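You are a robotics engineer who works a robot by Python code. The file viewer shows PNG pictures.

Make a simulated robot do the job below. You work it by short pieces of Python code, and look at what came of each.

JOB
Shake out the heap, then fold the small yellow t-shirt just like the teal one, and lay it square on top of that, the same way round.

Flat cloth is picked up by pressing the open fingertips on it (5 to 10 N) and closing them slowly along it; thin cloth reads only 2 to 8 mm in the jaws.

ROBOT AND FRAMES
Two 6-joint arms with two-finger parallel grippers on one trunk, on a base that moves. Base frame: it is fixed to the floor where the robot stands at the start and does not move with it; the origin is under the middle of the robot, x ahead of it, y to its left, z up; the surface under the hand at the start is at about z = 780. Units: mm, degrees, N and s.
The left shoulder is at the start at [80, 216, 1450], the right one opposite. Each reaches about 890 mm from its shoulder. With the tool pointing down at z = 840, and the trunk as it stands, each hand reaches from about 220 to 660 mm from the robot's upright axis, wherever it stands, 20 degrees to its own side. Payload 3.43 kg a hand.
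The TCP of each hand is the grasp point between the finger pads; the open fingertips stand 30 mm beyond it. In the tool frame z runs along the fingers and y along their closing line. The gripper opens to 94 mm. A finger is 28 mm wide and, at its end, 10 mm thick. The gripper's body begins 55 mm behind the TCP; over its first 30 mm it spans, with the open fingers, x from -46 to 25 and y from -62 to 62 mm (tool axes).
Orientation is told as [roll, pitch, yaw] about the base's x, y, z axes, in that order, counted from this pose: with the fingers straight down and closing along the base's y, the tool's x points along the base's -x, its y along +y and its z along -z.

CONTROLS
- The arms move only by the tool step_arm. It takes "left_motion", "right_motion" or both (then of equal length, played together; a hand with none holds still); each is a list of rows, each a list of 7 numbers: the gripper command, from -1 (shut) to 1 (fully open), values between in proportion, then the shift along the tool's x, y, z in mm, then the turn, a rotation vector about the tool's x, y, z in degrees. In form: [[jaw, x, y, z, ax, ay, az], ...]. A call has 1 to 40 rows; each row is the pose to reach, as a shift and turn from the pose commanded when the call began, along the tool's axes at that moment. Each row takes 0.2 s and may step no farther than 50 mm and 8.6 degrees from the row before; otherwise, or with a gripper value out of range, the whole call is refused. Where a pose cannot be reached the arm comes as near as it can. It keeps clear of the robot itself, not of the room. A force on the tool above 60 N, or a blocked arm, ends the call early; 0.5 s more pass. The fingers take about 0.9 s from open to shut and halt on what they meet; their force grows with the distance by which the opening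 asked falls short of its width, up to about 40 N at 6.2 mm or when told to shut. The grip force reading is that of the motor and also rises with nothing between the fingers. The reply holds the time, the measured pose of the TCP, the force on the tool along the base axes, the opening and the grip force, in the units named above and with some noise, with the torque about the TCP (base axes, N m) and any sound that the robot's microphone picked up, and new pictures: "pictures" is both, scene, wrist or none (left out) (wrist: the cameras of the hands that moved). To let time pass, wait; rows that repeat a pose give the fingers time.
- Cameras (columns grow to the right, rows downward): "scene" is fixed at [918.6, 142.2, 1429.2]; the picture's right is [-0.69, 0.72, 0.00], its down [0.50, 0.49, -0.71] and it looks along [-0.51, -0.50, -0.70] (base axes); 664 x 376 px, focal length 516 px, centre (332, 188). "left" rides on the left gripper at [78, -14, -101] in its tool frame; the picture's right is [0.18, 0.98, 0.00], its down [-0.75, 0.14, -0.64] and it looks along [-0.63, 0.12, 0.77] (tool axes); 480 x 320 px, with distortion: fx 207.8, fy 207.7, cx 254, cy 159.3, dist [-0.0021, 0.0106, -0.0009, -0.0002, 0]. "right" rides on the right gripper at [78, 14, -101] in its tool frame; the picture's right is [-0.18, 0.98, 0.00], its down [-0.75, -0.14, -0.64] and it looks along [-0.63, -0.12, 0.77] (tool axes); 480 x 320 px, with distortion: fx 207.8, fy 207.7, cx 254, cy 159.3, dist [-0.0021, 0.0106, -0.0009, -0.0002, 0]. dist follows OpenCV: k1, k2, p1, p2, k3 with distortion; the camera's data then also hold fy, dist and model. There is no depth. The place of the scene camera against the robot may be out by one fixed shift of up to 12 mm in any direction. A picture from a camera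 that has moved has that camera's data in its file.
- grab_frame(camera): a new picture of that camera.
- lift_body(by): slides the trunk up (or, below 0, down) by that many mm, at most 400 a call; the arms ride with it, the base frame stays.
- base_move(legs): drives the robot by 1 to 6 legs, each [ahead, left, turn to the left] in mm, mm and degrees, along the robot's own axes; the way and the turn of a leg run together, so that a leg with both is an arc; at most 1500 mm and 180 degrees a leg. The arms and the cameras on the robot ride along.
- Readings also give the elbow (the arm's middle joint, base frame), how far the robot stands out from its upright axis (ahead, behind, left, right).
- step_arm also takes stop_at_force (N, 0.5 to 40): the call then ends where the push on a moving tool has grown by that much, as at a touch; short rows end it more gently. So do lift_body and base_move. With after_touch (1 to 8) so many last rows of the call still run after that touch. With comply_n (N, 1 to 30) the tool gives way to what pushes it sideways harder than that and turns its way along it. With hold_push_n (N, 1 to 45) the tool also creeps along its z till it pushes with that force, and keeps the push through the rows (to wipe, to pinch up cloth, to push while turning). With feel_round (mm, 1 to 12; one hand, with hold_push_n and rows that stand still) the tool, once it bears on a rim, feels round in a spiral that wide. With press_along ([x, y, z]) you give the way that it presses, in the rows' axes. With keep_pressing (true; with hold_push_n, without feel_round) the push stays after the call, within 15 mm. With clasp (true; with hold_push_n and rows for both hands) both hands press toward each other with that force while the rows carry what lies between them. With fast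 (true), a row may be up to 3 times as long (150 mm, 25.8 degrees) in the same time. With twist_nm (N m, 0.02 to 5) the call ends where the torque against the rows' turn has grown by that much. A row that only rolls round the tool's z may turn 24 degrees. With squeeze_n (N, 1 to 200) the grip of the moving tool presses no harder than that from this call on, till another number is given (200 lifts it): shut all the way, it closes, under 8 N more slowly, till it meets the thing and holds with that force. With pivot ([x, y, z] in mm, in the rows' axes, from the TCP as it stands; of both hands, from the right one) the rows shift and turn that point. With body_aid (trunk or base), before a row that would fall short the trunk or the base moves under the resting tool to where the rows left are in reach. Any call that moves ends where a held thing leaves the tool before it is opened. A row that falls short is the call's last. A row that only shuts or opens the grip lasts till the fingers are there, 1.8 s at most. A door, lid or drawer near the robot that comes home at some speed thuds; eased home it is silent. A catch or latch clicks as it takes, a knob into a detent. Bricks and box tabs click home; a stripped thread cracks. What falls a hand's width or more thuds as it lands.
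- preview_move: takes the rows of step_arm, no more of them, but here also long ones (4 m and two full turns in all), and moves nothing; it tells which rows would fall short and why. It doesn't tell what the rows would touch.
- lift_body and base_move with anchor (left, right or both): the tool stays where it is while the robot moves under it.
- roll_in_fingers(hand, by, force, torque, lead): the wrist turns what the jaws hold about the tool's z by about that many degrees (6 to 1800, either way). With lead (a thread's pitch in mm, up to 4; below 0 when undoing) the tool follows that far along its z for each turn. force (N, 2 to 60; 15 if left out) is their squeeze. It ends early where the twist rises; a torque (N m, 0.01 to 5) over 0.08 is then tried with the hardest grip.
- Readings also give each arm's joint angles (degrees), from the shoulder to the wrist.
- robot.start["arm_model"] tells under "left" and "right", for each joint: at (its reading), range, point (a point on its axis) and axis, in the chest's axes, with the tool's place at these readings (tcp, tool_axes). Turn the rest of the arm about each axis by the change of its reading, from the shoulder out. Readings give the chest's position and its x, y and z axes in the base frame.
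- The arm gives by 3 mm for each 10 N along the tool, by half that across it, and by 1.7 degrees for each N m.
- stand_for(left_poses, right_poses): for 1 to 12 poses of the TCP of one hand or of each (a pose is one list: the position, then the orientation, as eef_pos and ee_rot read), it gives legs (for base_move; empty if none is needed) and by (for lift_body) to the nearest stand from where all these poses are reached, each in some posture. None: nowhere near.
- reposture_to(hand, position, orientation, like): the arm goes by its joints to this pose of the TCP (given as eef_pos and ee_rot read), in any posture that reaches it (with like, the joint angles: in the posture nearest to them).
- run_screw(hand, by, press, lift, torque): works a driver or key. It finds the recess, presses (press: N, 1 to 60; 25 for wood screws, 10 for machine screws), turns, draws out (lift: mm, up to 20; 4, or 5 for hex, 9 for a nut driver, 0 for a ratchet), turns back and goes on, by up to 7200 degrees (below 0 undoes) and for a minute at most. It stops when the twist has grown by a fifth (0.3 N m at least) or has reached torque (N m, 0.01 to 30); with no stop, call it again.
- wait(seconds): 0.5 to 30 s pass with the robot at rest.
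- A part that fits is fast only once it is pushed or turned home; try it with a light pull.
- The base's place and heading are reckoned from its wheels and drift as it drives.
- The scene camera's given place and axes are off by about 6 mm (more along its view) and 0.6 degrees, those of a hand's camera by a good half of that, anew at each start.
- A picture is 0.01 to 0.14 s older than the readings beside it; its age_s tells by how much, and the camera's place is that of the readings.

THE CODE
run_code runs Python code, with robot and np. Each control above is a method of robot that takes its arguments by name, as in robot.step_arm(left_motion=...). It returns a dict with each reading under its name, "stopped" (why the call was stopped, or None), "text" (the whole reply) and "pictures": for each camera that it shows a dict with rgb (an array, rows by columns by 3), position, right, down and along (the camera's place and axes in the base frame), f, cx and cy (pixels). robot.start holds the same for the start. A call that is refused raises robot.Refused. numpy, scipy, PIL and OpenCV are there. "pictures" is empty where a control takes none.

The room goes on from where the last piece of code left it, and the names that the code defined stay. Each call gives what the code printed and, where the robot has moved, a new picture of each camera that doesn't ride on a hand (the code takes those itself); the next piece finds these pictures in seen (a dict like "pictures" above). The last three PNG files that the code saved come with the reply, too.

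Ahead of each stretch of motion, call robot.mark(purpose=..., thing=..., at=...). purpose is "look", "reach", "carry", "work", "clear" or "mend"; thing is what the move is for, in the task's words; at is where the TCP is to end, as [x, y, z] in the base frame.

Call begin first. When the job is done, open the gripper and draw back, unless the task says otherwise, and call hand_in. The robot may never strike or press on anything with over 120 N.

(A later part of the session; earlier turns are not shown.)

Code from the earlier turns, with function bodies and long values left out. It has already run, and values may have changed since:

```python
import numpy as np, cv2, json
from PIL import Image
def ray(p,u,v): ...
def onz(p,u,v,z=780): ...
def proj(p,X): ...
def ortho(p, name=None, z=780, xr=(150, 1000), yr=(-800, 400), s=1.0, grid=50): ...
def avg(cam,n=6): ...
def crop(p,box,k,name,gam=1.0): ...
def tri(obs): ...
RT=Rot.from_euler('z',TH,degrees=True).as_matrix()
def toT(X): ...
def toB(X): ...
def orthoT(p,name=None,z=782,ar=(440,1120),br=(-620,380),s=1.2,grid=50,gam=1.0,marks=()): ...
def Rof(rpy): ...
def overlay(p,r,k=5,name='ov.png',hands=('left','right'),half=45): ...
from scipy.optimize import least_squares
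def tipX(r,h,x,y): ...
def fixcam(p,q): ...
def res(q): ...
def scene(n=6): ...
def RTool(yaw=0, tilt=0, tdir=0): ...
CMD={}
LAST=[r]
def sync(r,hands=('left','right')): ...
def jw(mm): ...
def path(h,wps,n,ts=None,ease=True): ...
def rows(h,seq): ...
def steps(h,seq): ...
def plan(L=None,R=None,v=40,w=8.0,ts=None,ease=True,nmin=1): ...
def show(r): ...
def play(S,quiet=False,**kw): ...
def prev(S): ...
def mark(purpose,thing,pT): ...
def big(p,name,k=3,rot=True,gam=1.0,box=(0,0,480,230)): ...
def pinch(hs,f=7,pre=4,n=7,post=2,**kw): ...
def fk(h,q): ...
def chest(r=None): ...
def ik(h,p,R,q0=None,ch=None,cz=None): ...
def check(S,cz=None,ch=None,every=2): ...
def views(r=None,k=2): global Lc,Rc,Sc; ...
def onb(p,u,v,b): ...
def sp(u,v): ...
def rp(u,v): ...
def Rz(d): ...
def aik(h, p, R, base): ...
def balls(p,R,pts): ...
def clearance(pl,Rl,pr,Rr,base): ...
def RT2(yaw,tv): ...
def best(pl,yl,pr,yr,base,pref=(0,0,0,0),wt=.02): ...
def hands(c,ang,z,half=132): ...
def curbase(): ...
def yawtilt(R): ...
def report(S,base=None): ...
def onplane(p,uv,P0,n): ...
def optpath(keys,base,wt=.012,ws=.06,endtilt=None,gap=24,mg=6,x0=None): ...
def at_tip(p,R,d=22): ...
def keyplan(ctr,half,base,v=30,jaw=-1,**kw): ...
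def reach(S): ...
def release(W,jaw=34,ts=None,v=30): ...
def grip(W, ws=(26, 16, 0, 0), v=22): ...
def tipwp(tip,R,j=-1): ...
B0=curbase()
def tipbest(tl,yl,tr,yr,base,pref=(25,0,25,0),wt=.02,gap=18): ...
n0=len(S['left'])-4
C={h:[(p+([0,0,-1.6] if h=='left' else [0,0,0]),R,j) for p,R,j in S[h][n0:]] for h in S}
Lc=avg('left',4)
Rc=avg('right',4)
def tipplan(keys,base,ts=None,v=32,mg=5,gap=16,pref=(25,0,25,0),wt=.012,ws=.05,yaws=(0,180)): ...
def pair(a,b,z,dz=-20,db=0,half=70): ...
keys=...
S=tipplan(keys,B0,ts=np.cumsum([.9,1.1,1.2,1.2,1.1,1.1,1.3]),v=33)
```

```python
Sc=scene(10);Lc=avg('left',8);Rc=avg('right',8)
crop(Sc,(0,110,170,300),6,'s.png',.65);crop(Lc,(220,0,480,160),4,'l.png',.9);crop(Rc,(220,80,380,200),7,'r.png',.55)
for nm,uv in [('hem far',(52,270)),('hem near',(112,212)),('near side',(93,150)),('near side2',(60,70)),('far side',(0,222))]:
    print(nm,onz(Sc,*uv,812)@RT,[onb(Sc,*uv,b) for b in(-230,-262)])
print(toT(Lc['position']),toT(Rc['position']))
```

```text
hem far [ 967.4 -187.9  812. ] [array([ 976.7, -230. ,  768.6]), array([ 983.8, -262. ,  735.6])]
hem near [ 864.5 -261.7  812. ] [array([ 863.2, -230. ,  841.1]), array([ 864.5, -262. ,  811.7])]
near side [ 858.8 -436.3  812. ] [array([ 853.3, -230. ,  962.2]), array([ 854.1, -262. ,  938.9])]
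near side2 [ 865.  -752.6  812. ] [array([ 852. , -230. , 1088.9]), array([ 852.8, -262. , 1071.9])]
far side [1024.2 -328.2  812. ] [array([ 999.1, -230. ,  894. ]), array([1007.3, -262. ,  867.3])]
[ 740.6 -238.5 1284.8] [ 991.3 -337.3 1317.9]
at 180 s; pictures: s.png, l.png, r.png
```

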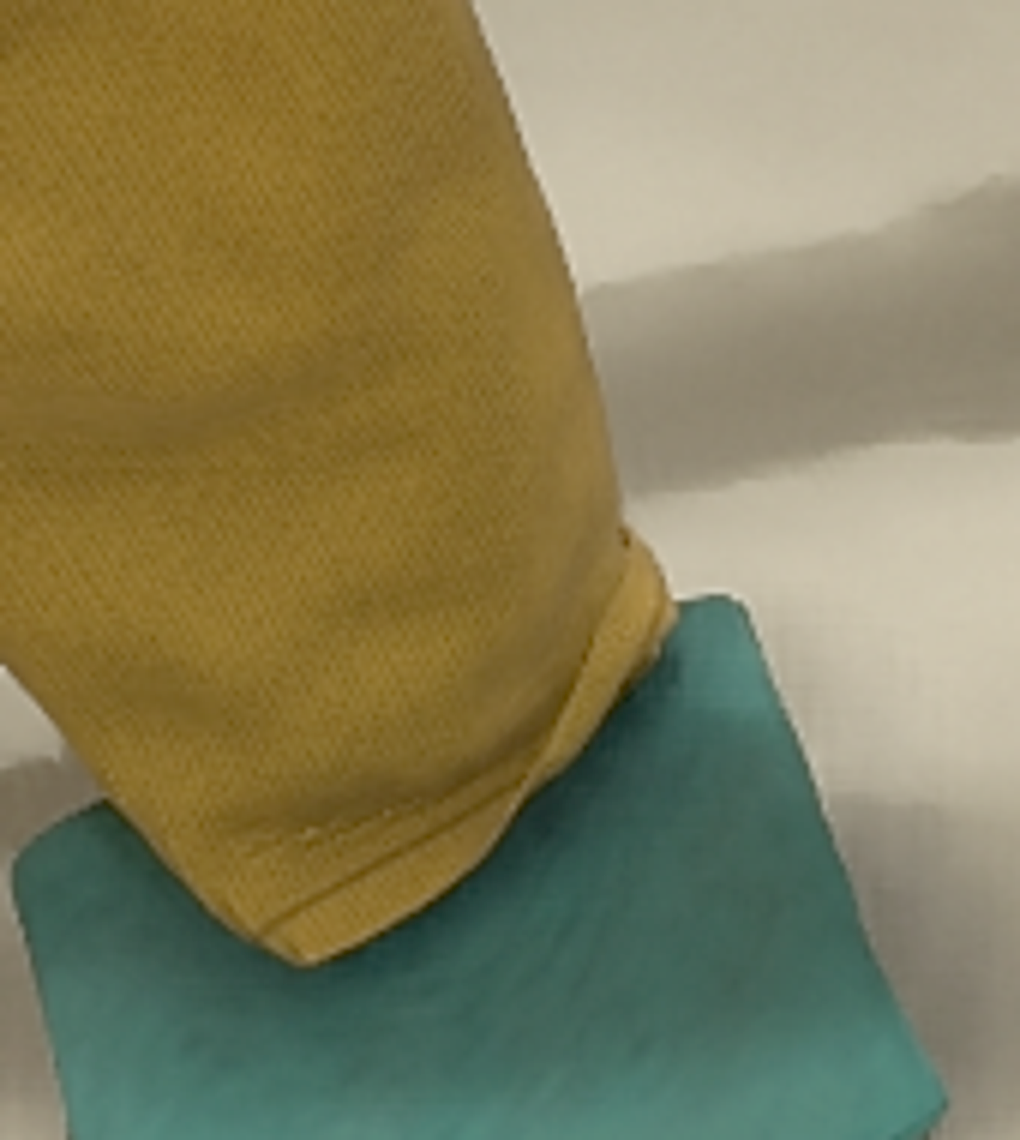

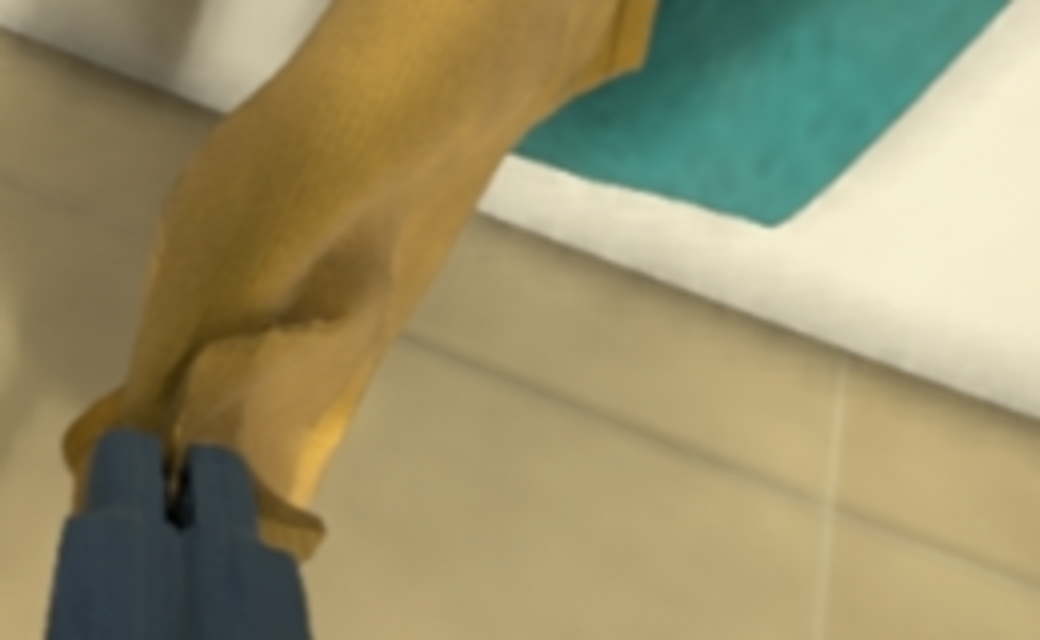

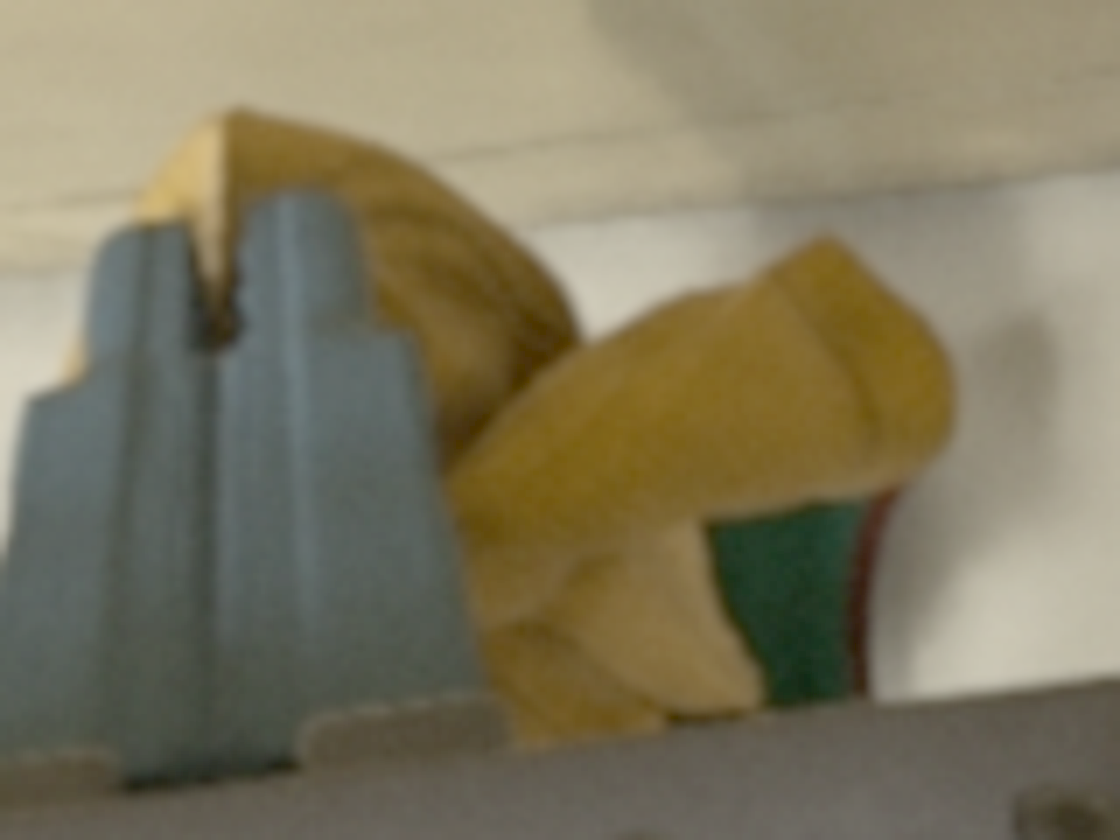

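```python
X,e=tri([(Sc,308/6-.5,110+962/6-.5),(Lc,220+640/4,68/4)]);print(toT(X),e)
S=tipplan([pair(940,-266,1232,0,0)],B0,v=12)
report(S)
if reach(S):
    r=play(S)
    Sc=scene(10);Lc=avg('left',6);Rc=avg('right',6)
    crop(Sc,(0,90,170,280),6,'s.png',.65);crop(Lc,(220,0,480,160),4,'l.png',.9);crop(Rc,(220,80,380,200),7,'r.png',.55)
```

```text
[ 962.5 -166.8  833.9] [np.float64(1.728816782676355), np.float64(1.728816782676293)]
[[ 27.4 -18.4  41.3  28.7]]
tip gap [141 140 140 140 140]
wall 1016.5666478550135
mL [8 8 7 7 7]
mR [5 5 5 5 5]
gap [18 19 20 20 21]
col [76 76 76 76 77]
5 every row is in reach
left T [ 856.8 -256.9 1256.6] cmd [ 856.4 -256.9 1257.2] F [-0.2  0.1 -1.4] w 3.3 g 39.9 q [ -48.4   66.7    0.    74.     2.  -107.8   31.8]
right T [ 989.3 -278.6 1251. ] cmd [ 991.1 -279.2 1251.2] F [-0.7 -1.1 -1.6] w 4.0 g 40.2 q [  25.    49.5    0.   106.1   33.6 -110.1 -162.3]
t 181.6 stopped None chest 1315.3
at 183 s; pictures: scene, s.png, l.png, r.png
```

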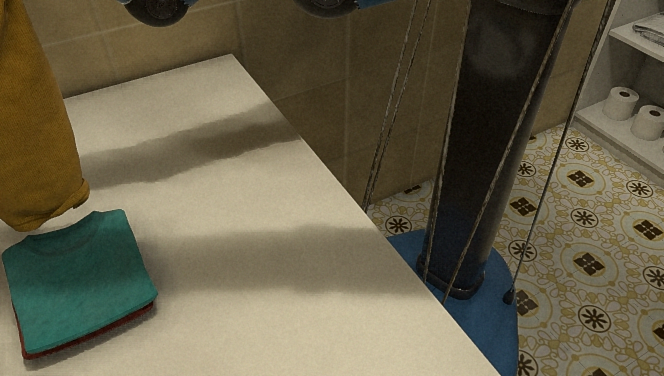

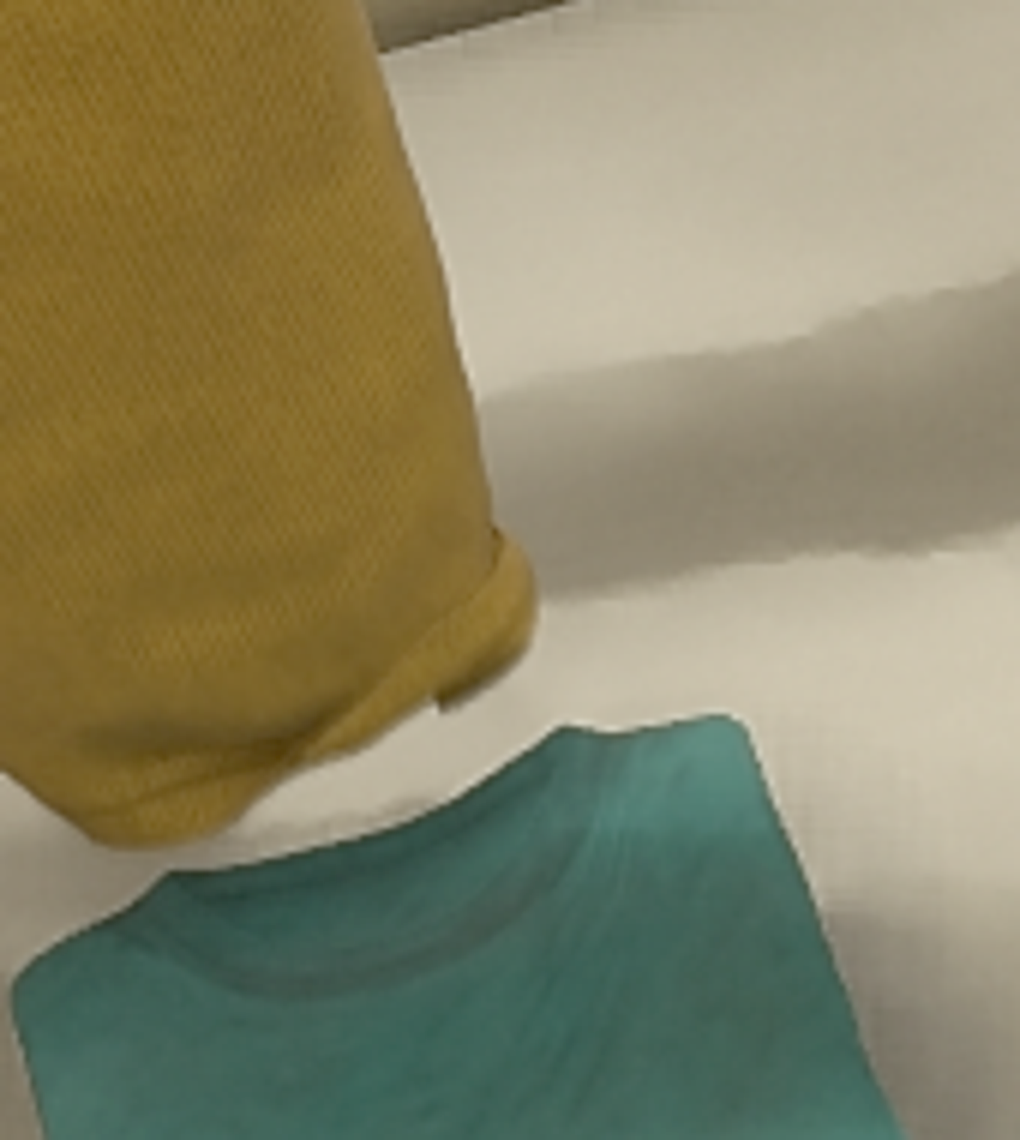

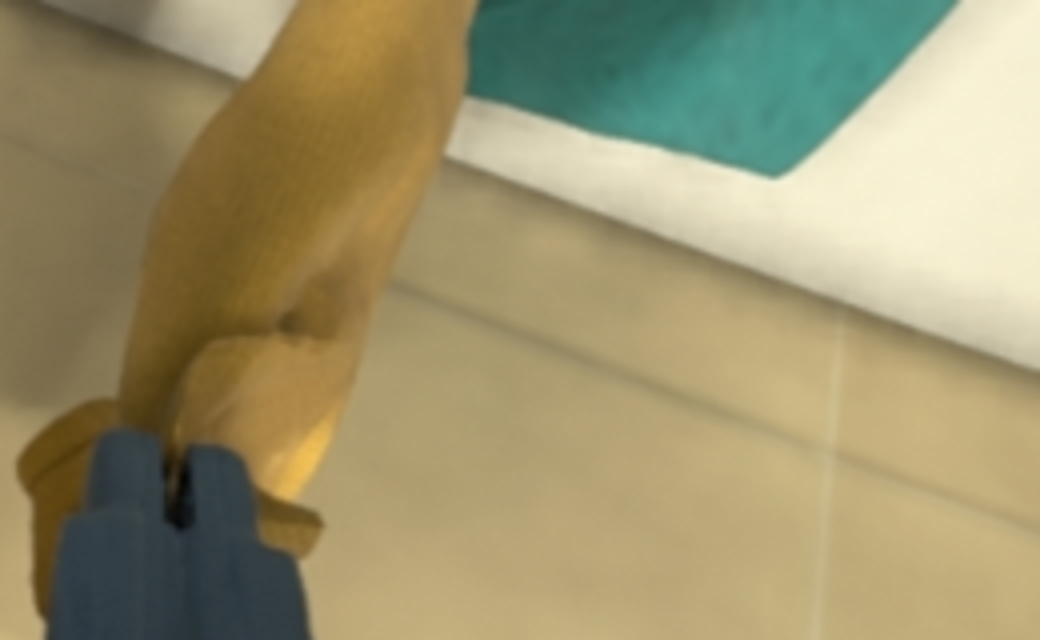

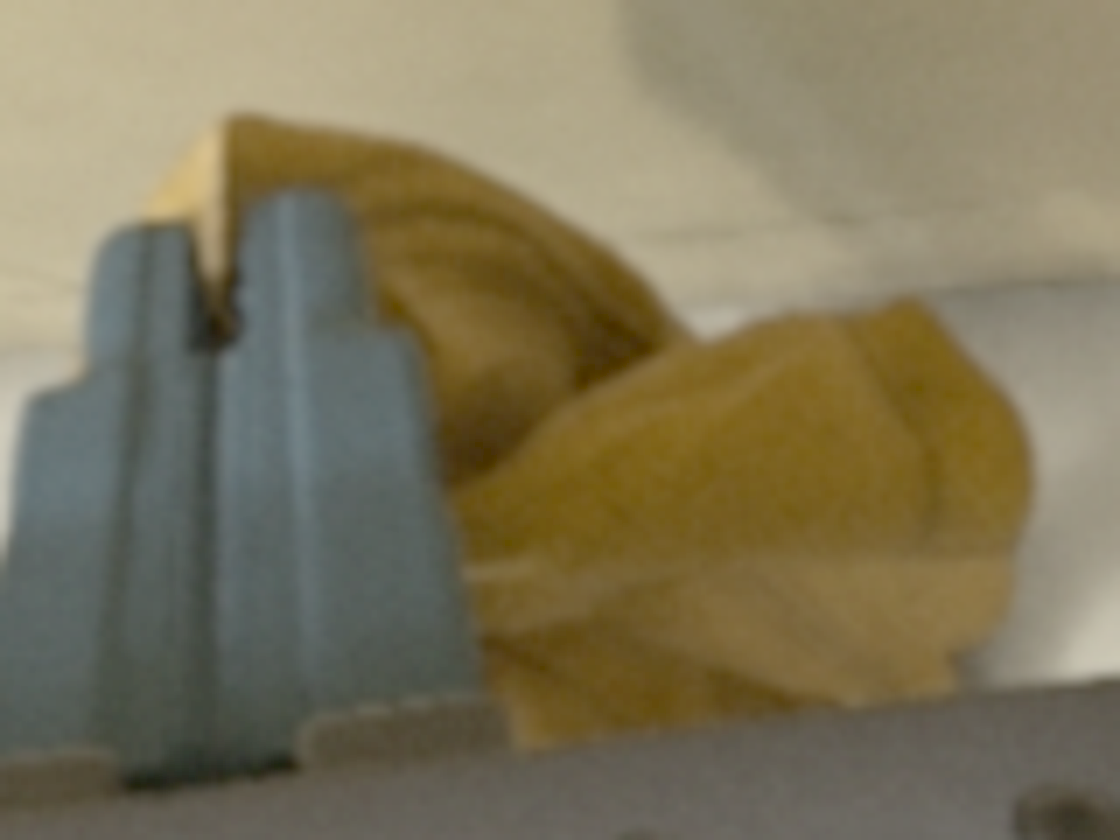

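```python
for nm,uv in [('hem far',(130/6,90+848/6)),('hem mid',(300/6,90+765/6)),('hem near',(535/6,90+620/6)),('flap tip',(438/6,90+712/6)),('far side',(0,90+772/6)),('near side',(440/6,90+250/6))]:
    print(nm,[onb(Sc,*uv,b) for b in(-235,-255,-275,-300)])
for nm,uv in [('cuff',(910,300)),('cuff2',(1030,480)),('flap',(1005,600)),('flap2',(950,670)),('fold',(690,340))]:
    print(nm,[toT(onz(Rc,220+uv[0]/7,80+uv[1]/7,z)) for z in(1150,1100,1000,860)])
crop(Sc,(0,0,170,280),4,'s.png',.6)
crop(Lc,(160,0,400,200),4,'l.png',.9)
```

```text
hem far [array([ 984.1, -235. ,  860.4]), array([ 988.7, -255. ,  842.8]), array([ 993.3, -275. ,  825.2]), array([ 999. , -300. ,  803.2])]
hem mid [array([ 943. , -235. ,  867.5]), array([ 946.3, -255. ,  850.1]), array([ 949.7, -275. ,  832.8]), array([ 953.8, -300. ,  811. ])]
hem near [array([ 881.6, -235. ,  886.8]), array([ 883., -255.,  870.]), array([ 884.4, -275. ,  853.2]), array([ 886.2, -300. ,  832.2])]
flap tip [array([ 910.4, -235. ,  869.1]), array([ 912.7, -255. ,  851.7]), array([ 915. , -275. ,  834.4]), array([ 917.9, -300. ,  812.7])]
far side [array([ 998.1, -235. ,  895.4]), array([1003.1, -255. ,  878.9]), array([1008.2, -275. ,  862.4]), array([1014.4, -300. ,  841.7])]
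near side [array([ 866.9, -235. ,  996.4]), array([ 867.9, -255. ,  983. ]), array([ 868.8, -275. ,  969.6]), array([ 870. , -300. ,  952.9])]
cuff [array([1019.9, -315.6, 1150. ]), array([1027.9, -307.6, 1100. ]), array([1044. , -291.7, 1000. ]), array([1066.6, -269.5,  860. ])]
cuff2 [array([ 996.2, -330.4, 1150. ]), array([ 998.6, -326. , 1100. ]), array([1003.3, -317.2, 1000. ]), array([1010. , -304.9,  860. ])]
flap [array([ 980.8, -328.1, 1150. ]), array([ 979.6, -323.2, 1100. ]), array([ 977. , -313.3, 1000. ]), array([ 973.4, -299.5,  860. ])]
flap2 [array([ 971.4, -322.1, 1150. ]), array([ 967.9, -315.7, 1100. ]), array([ 960.8, -303. , 1000. ]), array([ 950.9, -285.1,  860. ])]
fold [array([1016. , -286.8, 1150. ]), array([1023.1, -272. , 1100. ]), array([1037.3, -242.3, 1000. ]), array([1057.2, -200.8,  860. ])]
at 183 s; pictures: s.png, l.png
```

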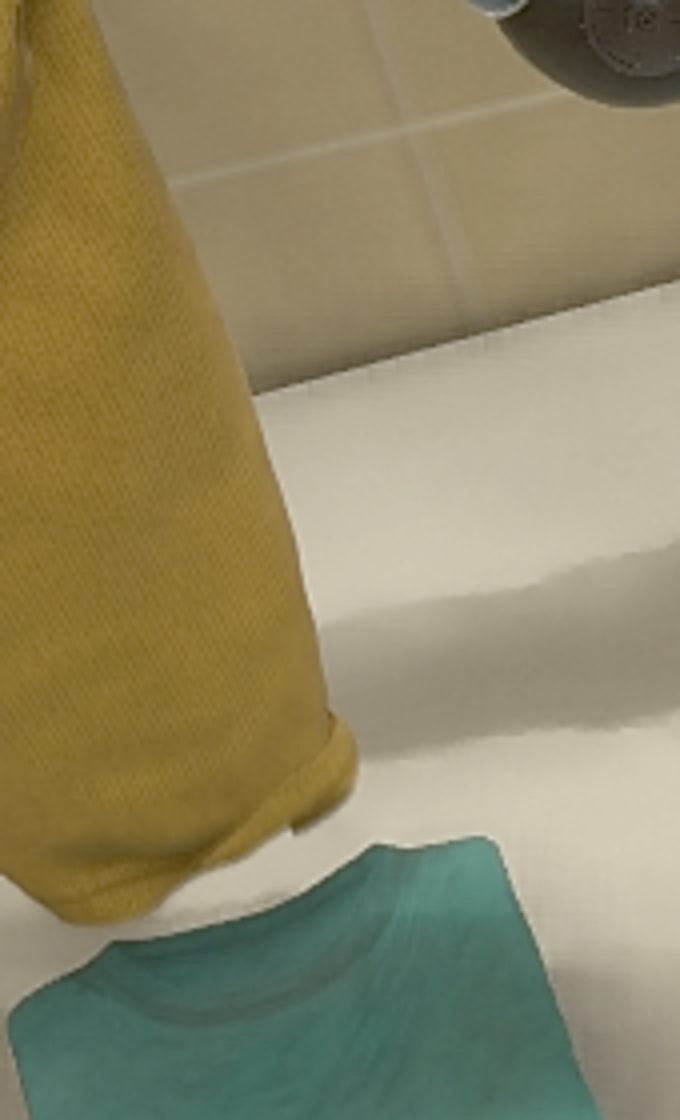

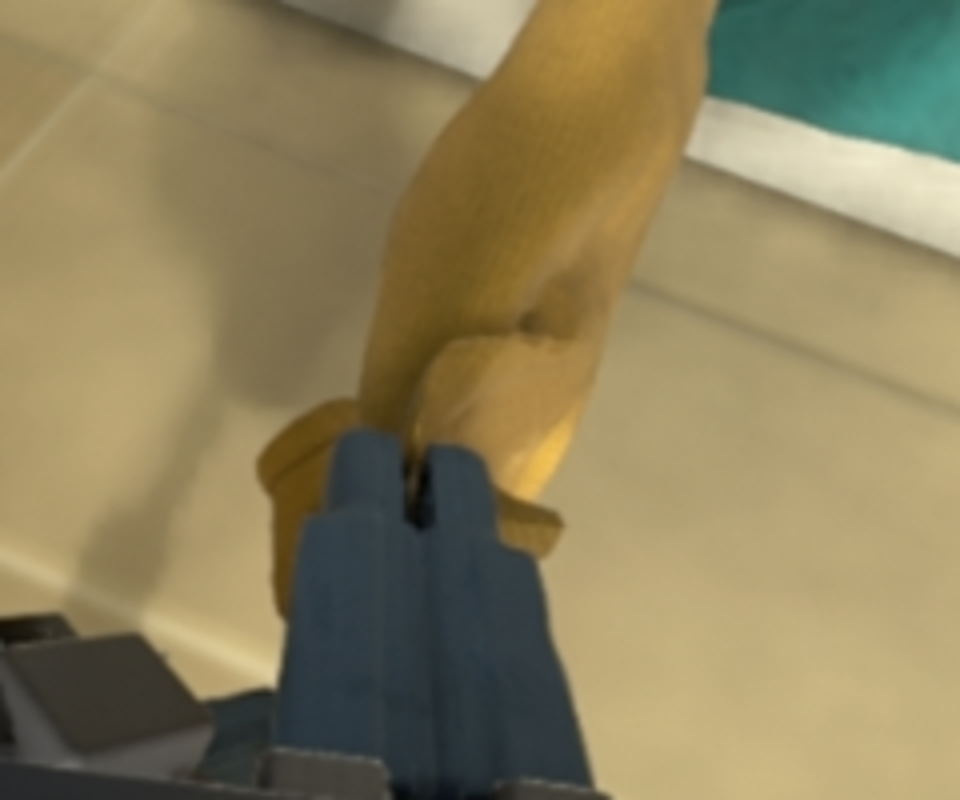

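```python
B0=curbase();show(LAST[0])
keys=[pair(935,-262,1203,0),pair(934,-225,1168,0),pair(934,-170,1116,0),pair(934,-115,1064,0),pair(934,-68,1020,0)]
S=tipplan(keys,B0,ts=np.cumsum([.9,.9,1,1,1.1]),v=20)
report(S)
if reach(S):
    mark("work","lay the lower half of the yellow t-shirt on the teal one",S['left'][-1][0])
    r=play(S)
    Sc=scene(8);Lc=avg('left',6);Rc=avg('right',6)
    crop(Sc,(0,150,220,376),5,'s.png',.65);crop(Lc,(60,0,420,200),3,'l.png',.9);crop(Rc,(200,40,480,210),4,'r.png',.55)
    print(toT(Lc['position']),toT(Rc['position']))
```

```text
left T [ 856.8 -256.9 1256.6] cmd [ 856.4 -256.9 1257.2] F [-0.2  0.1 -1.4] w 3.3 g 39.9 q [ -48.4   66.7    0.    74.     2.  -107.8   31.8]
right T [ 989.3 -278.6 1251. ] cmd [ 991.1 -279.2 1251.2] F [-0.7 -1.1 -1.6] w 4.0 g 40.2 q [  25.    49.5    0.   106.1   33.6 -110.1 -162.3]
t 181.6 stopped None chest 1315.3
[[ 26.5 -18.8  39.2  27.8]
 [ 24.8 -19.2  35.4  25.5]
 [ 22.6 -19.4  29.1  21.7]
 [ 25.4 -17.3  23.4  18. ]
 [ 28.4 -14.2  19.   14.5]]
tip gap [140 140 140 140 140 140 140 140 140 140 140 140 140 140 140 140 140 140
 140 140 140 140 140 140 140]
wall 1063.238365360668
mL [ 7  7  7  7  7  8  7  7  7  6  6  6  6  6  7  8  9 10 10 11 12 13 14 14
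 15]
mR [ 5  5  5  5  5  5  5  5  5  5  5  5  5  6  7  7  8  9  9 10 11 12 12 12
 13]
gap [21 20 20 20 19 19 18 17 17 17 17 17 16 16 15 15 15 16 17 18 19 20 20 21
 22]
col [76 76 75 75 74 74 75 76 79 81 82 85 87 88 88 87 87 86 85 85 84 83 83 82
 82]
25 every row is in reach
left T [ 849.4  -61.3 1045.2] cmd [ 849.9  -60.9 1045.5] F [ 0.6 -0.2 -1.8] w 3.3 g 40.0 q [ -30.9   34.6    0.    96.8    7.1 -100.4   16.3]
right T [ 992.8  -74.5 1047.2] cmd [ 994.4  -75.4 1047.4] F [-0.9 -1.3 -0.1] w 4.0 g 40.3 q [  -1.7   44.1    0.    81.3    7.2 -102.3 -157.7]
t 188.2 stopped None chest 1315.3
[ 733.5  -55.7 1098.4] [1033.2 -115.9 1162.2]
at 189 s; pictures: scene, s.png, l.png, r.png
```

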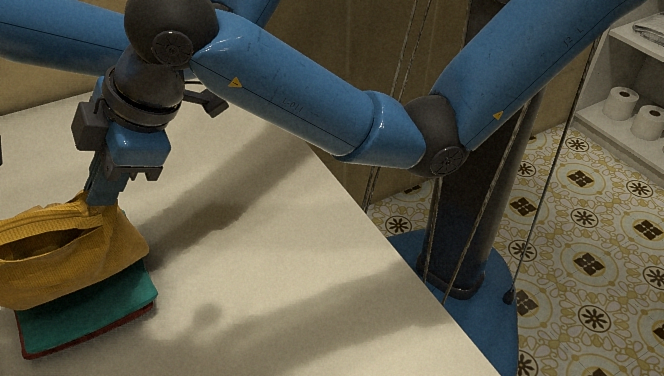

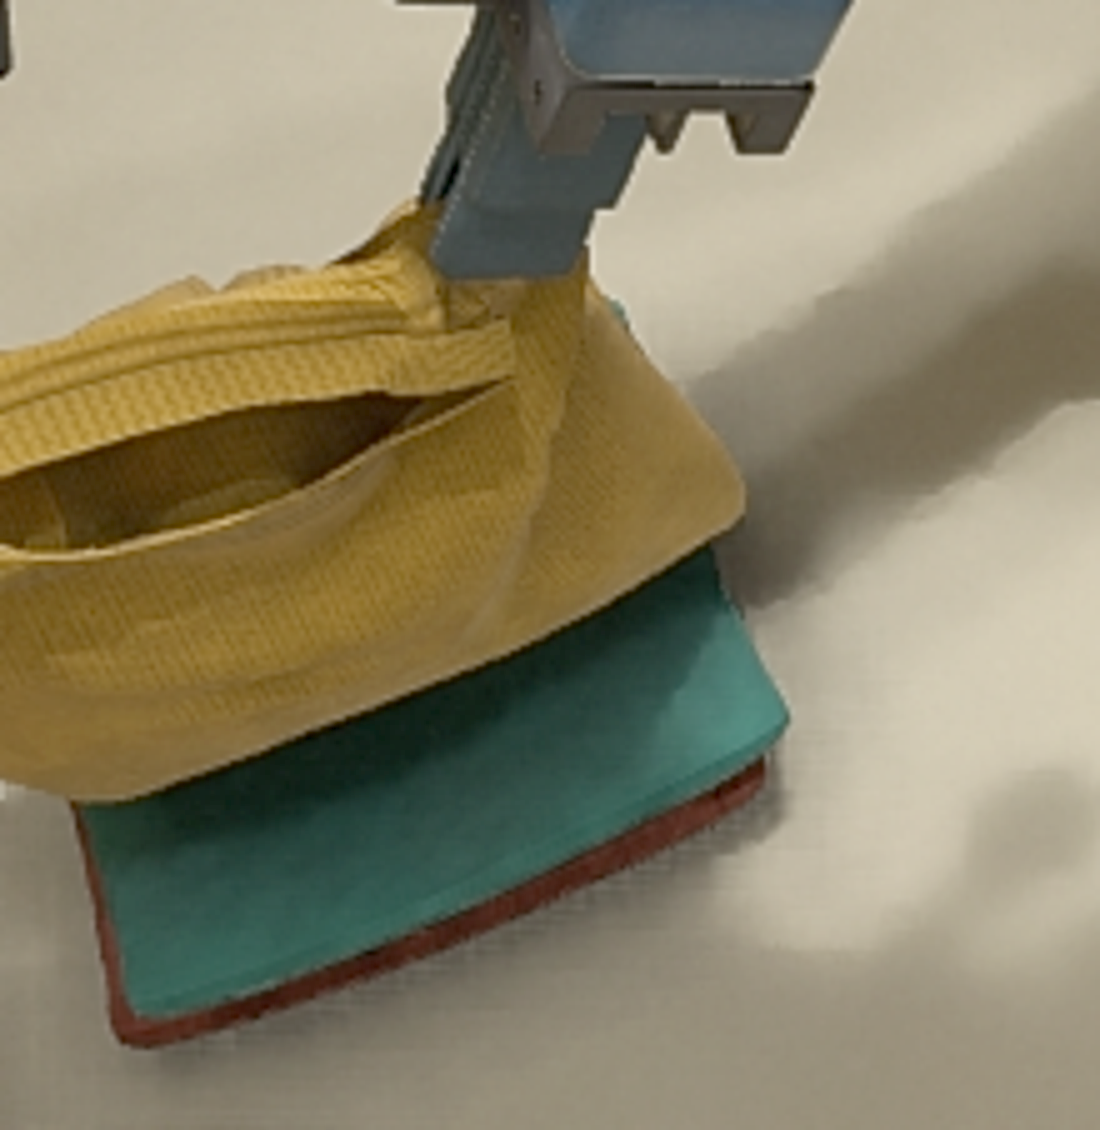

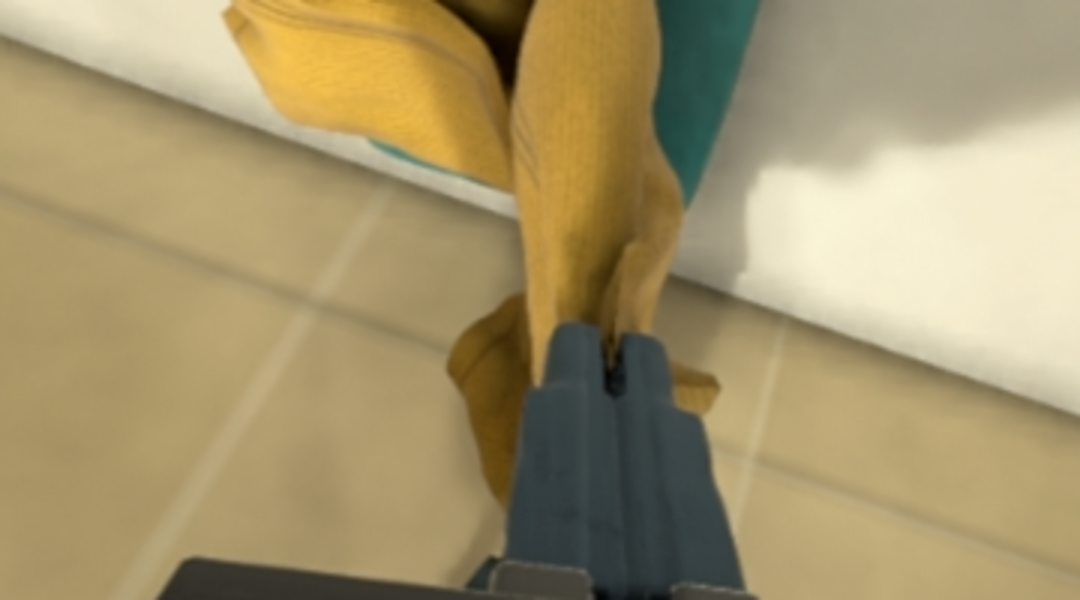

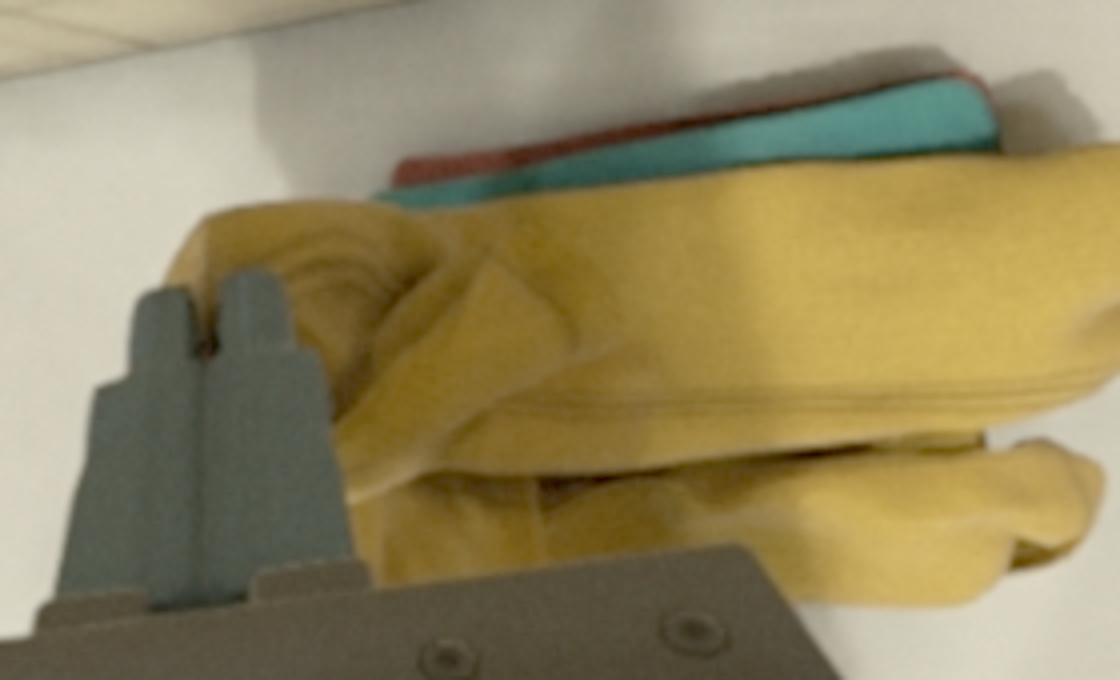

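```python
Lc=avg('left',6);Rc=avg('right',8)
a=orthoT(Rc,None,z=825,ar=(800,1080),br=(-380,-20),s=2,grid=20,gam=.6);b=orthoT(Lc,None,z=825,ar=(800,1080),br=(-380,-20),s=2,grid=20,gam=1)
Image.fromarray(np.hstack([a,b])).save('o2.png')
crop(Rc,(200,0,480,240),4,'r.png',.55)
for nm,uv in [('near',(745,500)),('near2',(712,543)),('far',(110,803))]:
    print(nm,[toT(onz(Sc,uv[0]/5,150+uv[1]/5,z)) for z in(820,840,860)])
```

```text
near [array([ 834.1, -147. ,  820. ]), array([ 834.2, -128.7,  840. ]), array([ 834.3, -110.4,  860. ])]
near2 [array([ 847. , -135.9,  820. ]), array([ 846.6, -118. ,  840. ]), array([ 846.3, -100. ,  860. ])]
far [array([1011.7, -129.1,  820. ]), array([1005.9, -111.4,  840. ]), array([1000.1,  -93.7,  860. ])]
at 189 s; pictures: o2.png, r.png
```

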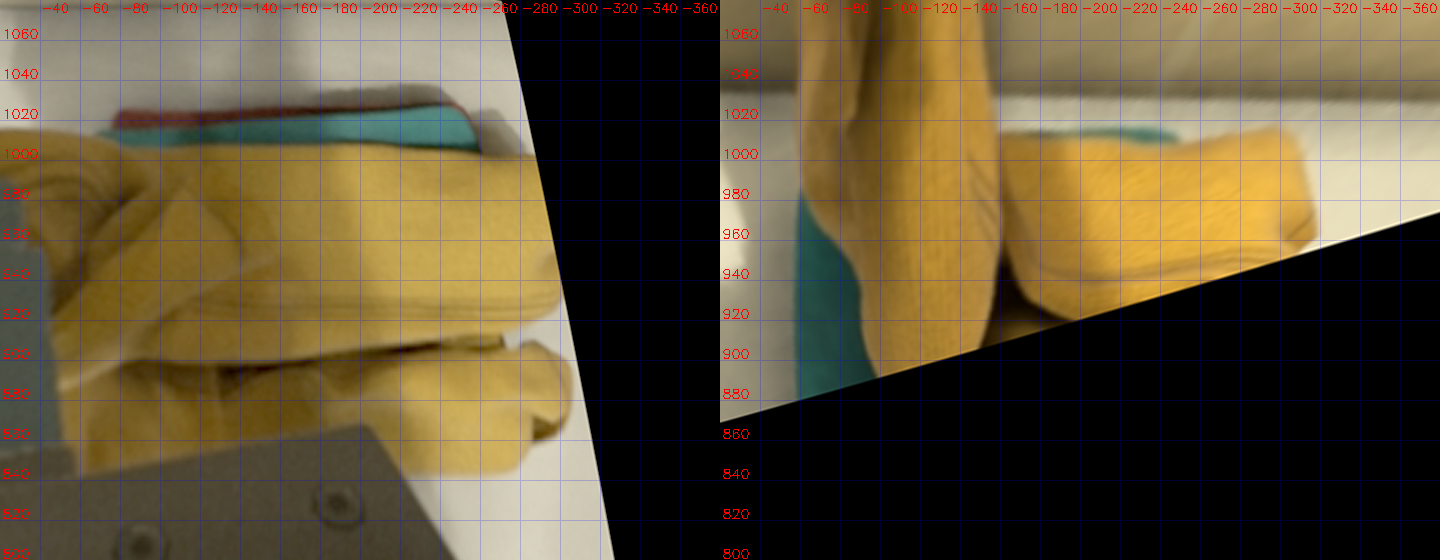

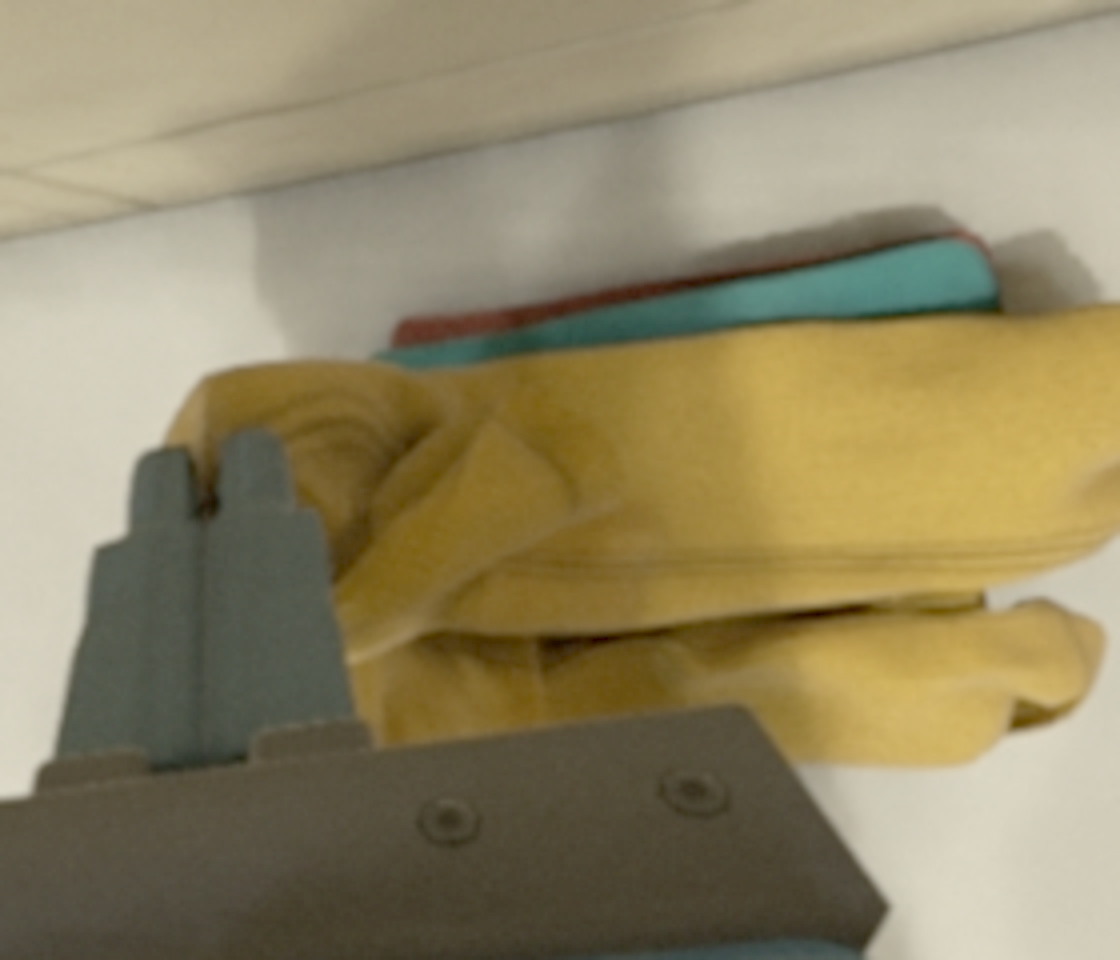

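```python
keys=[pair(942,-25,1018,0),pair(948,16,1014,0)]
S=tipplan(keys,B0,v=16)
report(S)
if reach(S):
    mark("work","draw the hem of the yellow t-shirt onto the stack",S['left'][-1][0])
    r=play(S)
    Sc=scene(6);Lc=avg('left',6);Rc=avg('right',8)
    a=orthoT(Rc,None,z=828,ar=(800,1080),br=(-340,20),s=2,grid=20,gam=.6);b=orthoT(Lc,None,z=828,ar=(800,1080),br=(-340,20),s=2,grid=20,gam=1)
    Image.fromarray(np.hstack([a,b])).save('o2.png')
    crop(Sc,(0,150,220,376),4,'s.png',.65);crop(Rc,(200,0,480,240),4,'r.png',.55)
    print(toT(Lc['position']),toT(Rc['position']))
```

```text
[[ 28.  -12.8  20.5  12.9]
 [ 27.9 -12.1  22.3  11.8]]
tip gap [140 140 140 140 140 140 140]
wall 1068.0085337792195
mL [14 14 14 14 14 14 14]
mR [14 15 16 18 20 21 22]
gap [22 21 22 22 23 25 25]
col [ 84  88  92  97 101 104 106]
7 every row is in reach
left T [ 863.9   21.9 1039.2] cmd [ 864.1   22.  1039.9] F [ 0.3 -0.6 -1.5] w 3.3 g 39.6 q [ -21.9   34.6    0.    95.8    9.9 -101.1    8.5]
right T [1005.1   10.4 1040.9] cmd [1006.7   10.  1041.1] F [-1.9 -0.5 -1.1] w 4.0 g 39.9 q [ -10.1   49.8    0.    68.3    0.3  -92.8 -152.4]
t 190.5 stopped None chest 1315.3
[ 748.    25.5 1093.2] [1038.8  -26.6 1159.7]
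at 191 s; pictures: scene, o2.png, s.png, r.png
```

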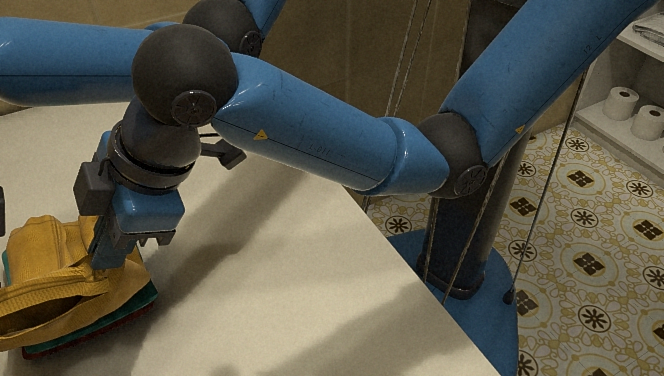

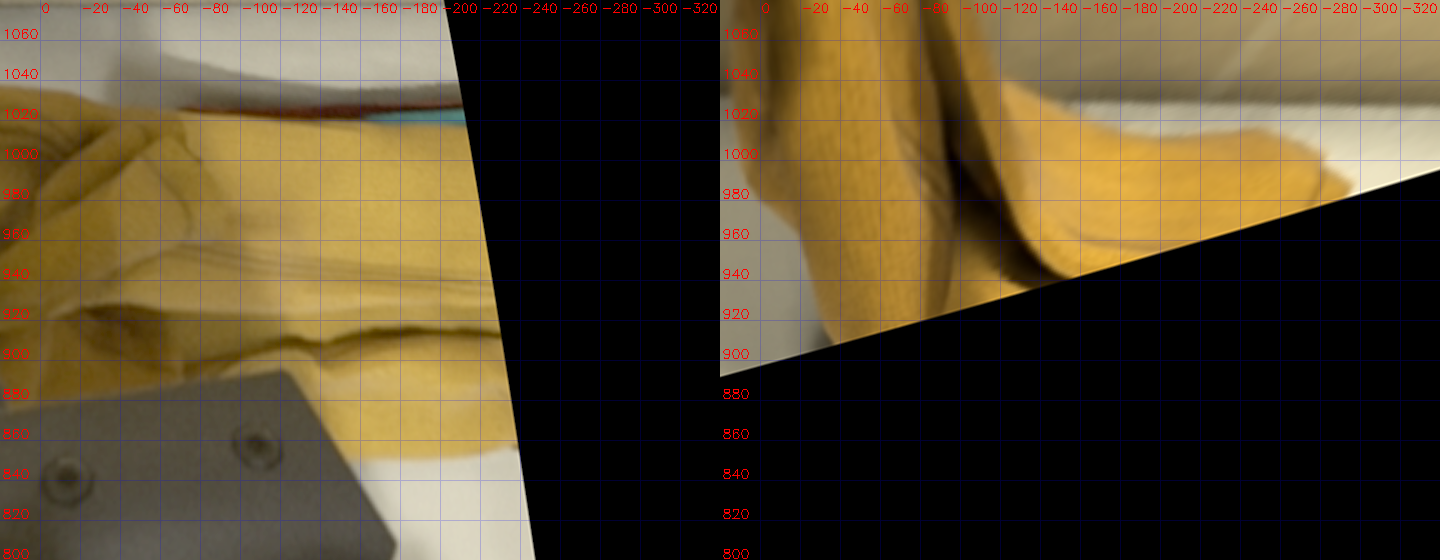

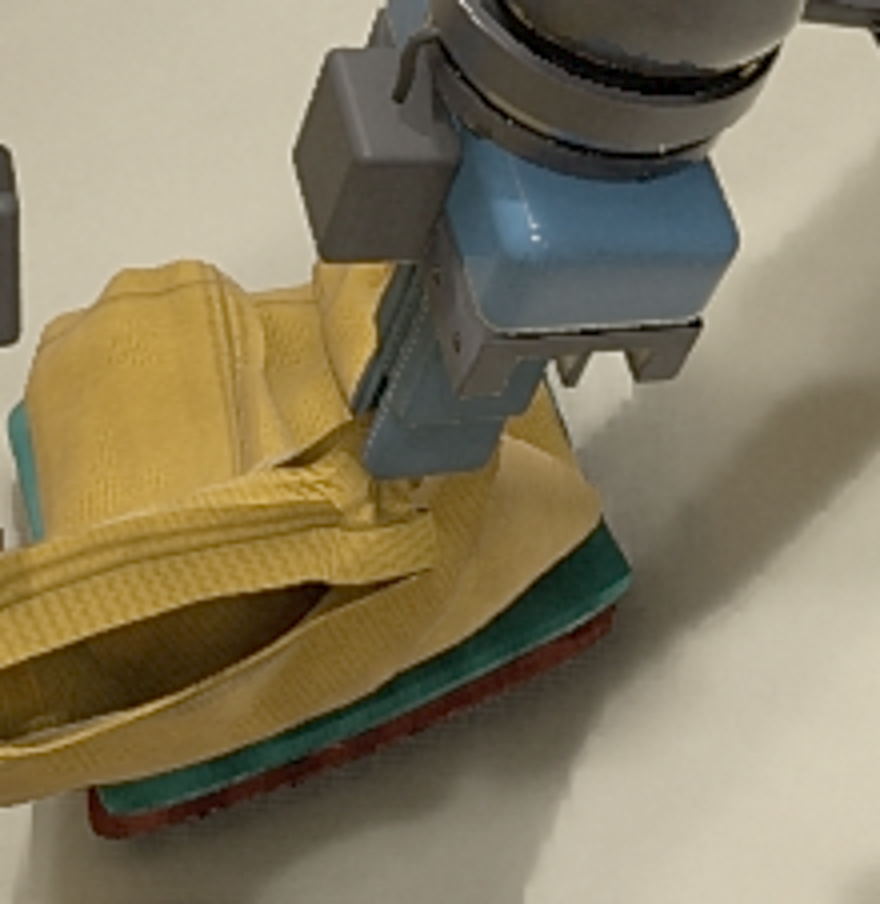

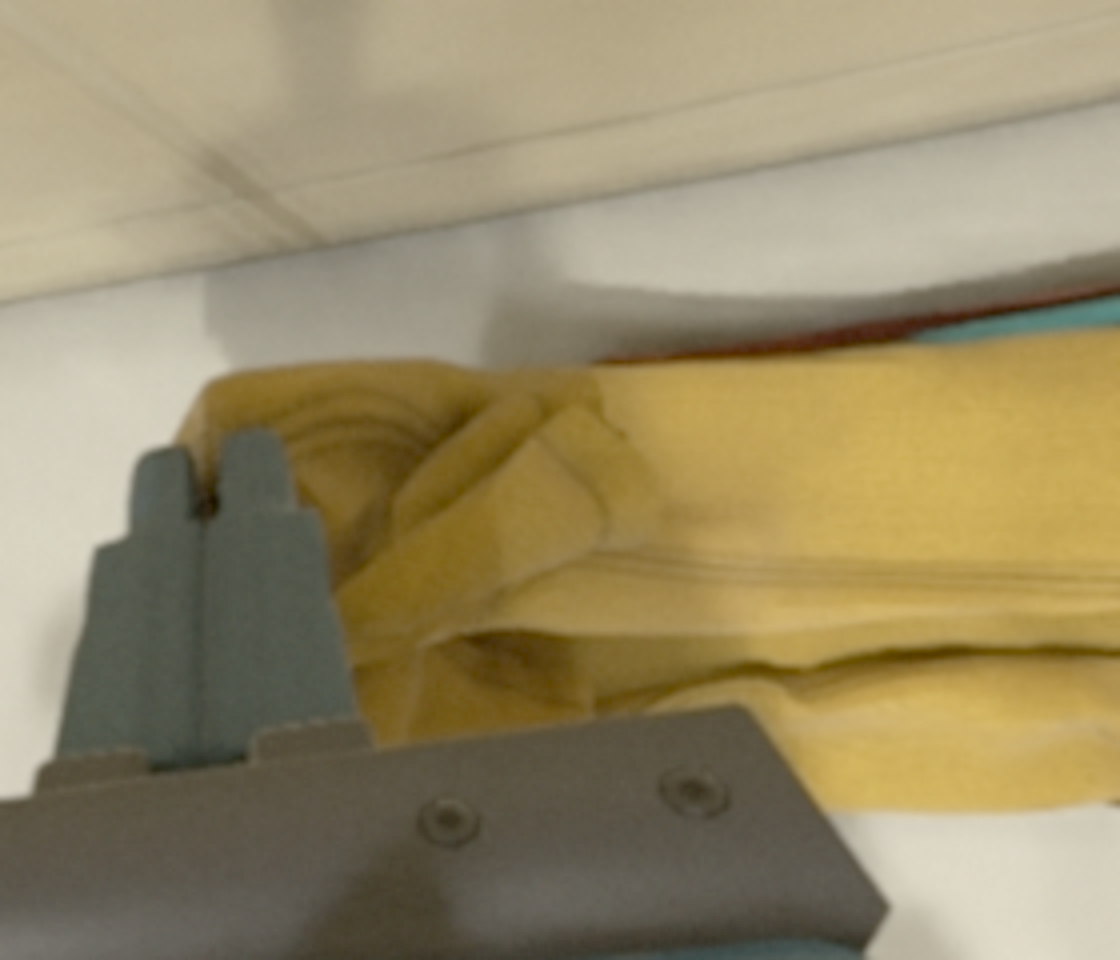

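```python
for nm,uv in [('flap end',(190,262)),('flap end2',(125,270)),('far corner',(48,325)),('body hem',(285,288)),('near flap',(325,262))]:
    print(nm,[toT(onz(Sc,uv[0]/4,150+uv[1]/4,z)) for z in(815,828,840,850)])
pl=proj(Lc,toB([987,-296,828]))
for uv in [(190,262),(125,270)]:
    X,e=tri([(Sc,uv[0]/4,150+uv[1]/4),(Lc,*pl)]);print(toT(X),np.array(e))
crop(Lc,(60,0,330,130),5,'l.png',.9)
```

```text
flap end [array([ 955.8, -302. ,  815. ]), array([ 953.3, -286.9,  828. ]), array([ 951., -273.,  840.]), array([ 949. , -261.4,  850. ])]
flap end2 [array([ 979. , -310.3,  815. ]), array([ 976., -295.,  828.]), array([ 973.2, -280.9,  840. ]), array([ 970.9, -269.2,  850. ])]
far corner [array([1009. , -294.3,  815. ]), array([1005.3, -279.3,  828. ]), array([1001.9, -265.6,  840. ]), array([ 999.1, -254.1,  850. ])]
body hem [array([ 925.4, -268.5,  815. ]), array([ 923.5, -254.2,  828. ]), array([ 921.7, -240.9,  840. ]), array([ 920.3, -229.8,  850. ])]
near flap [array([ 908.9, -275.1,  815. ]), array([ 907.4, -260.6,  828. ]), array([ 905.9, -247.2,  840. ]), array([ 904.7, -236. ,  850. ])]
[ 944.6 -237.4  873.6] [2.2 2.2]
[ 972.2 -275.9  844.4] [0.1 0.1]
at 191 s; pictures: l.png
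```

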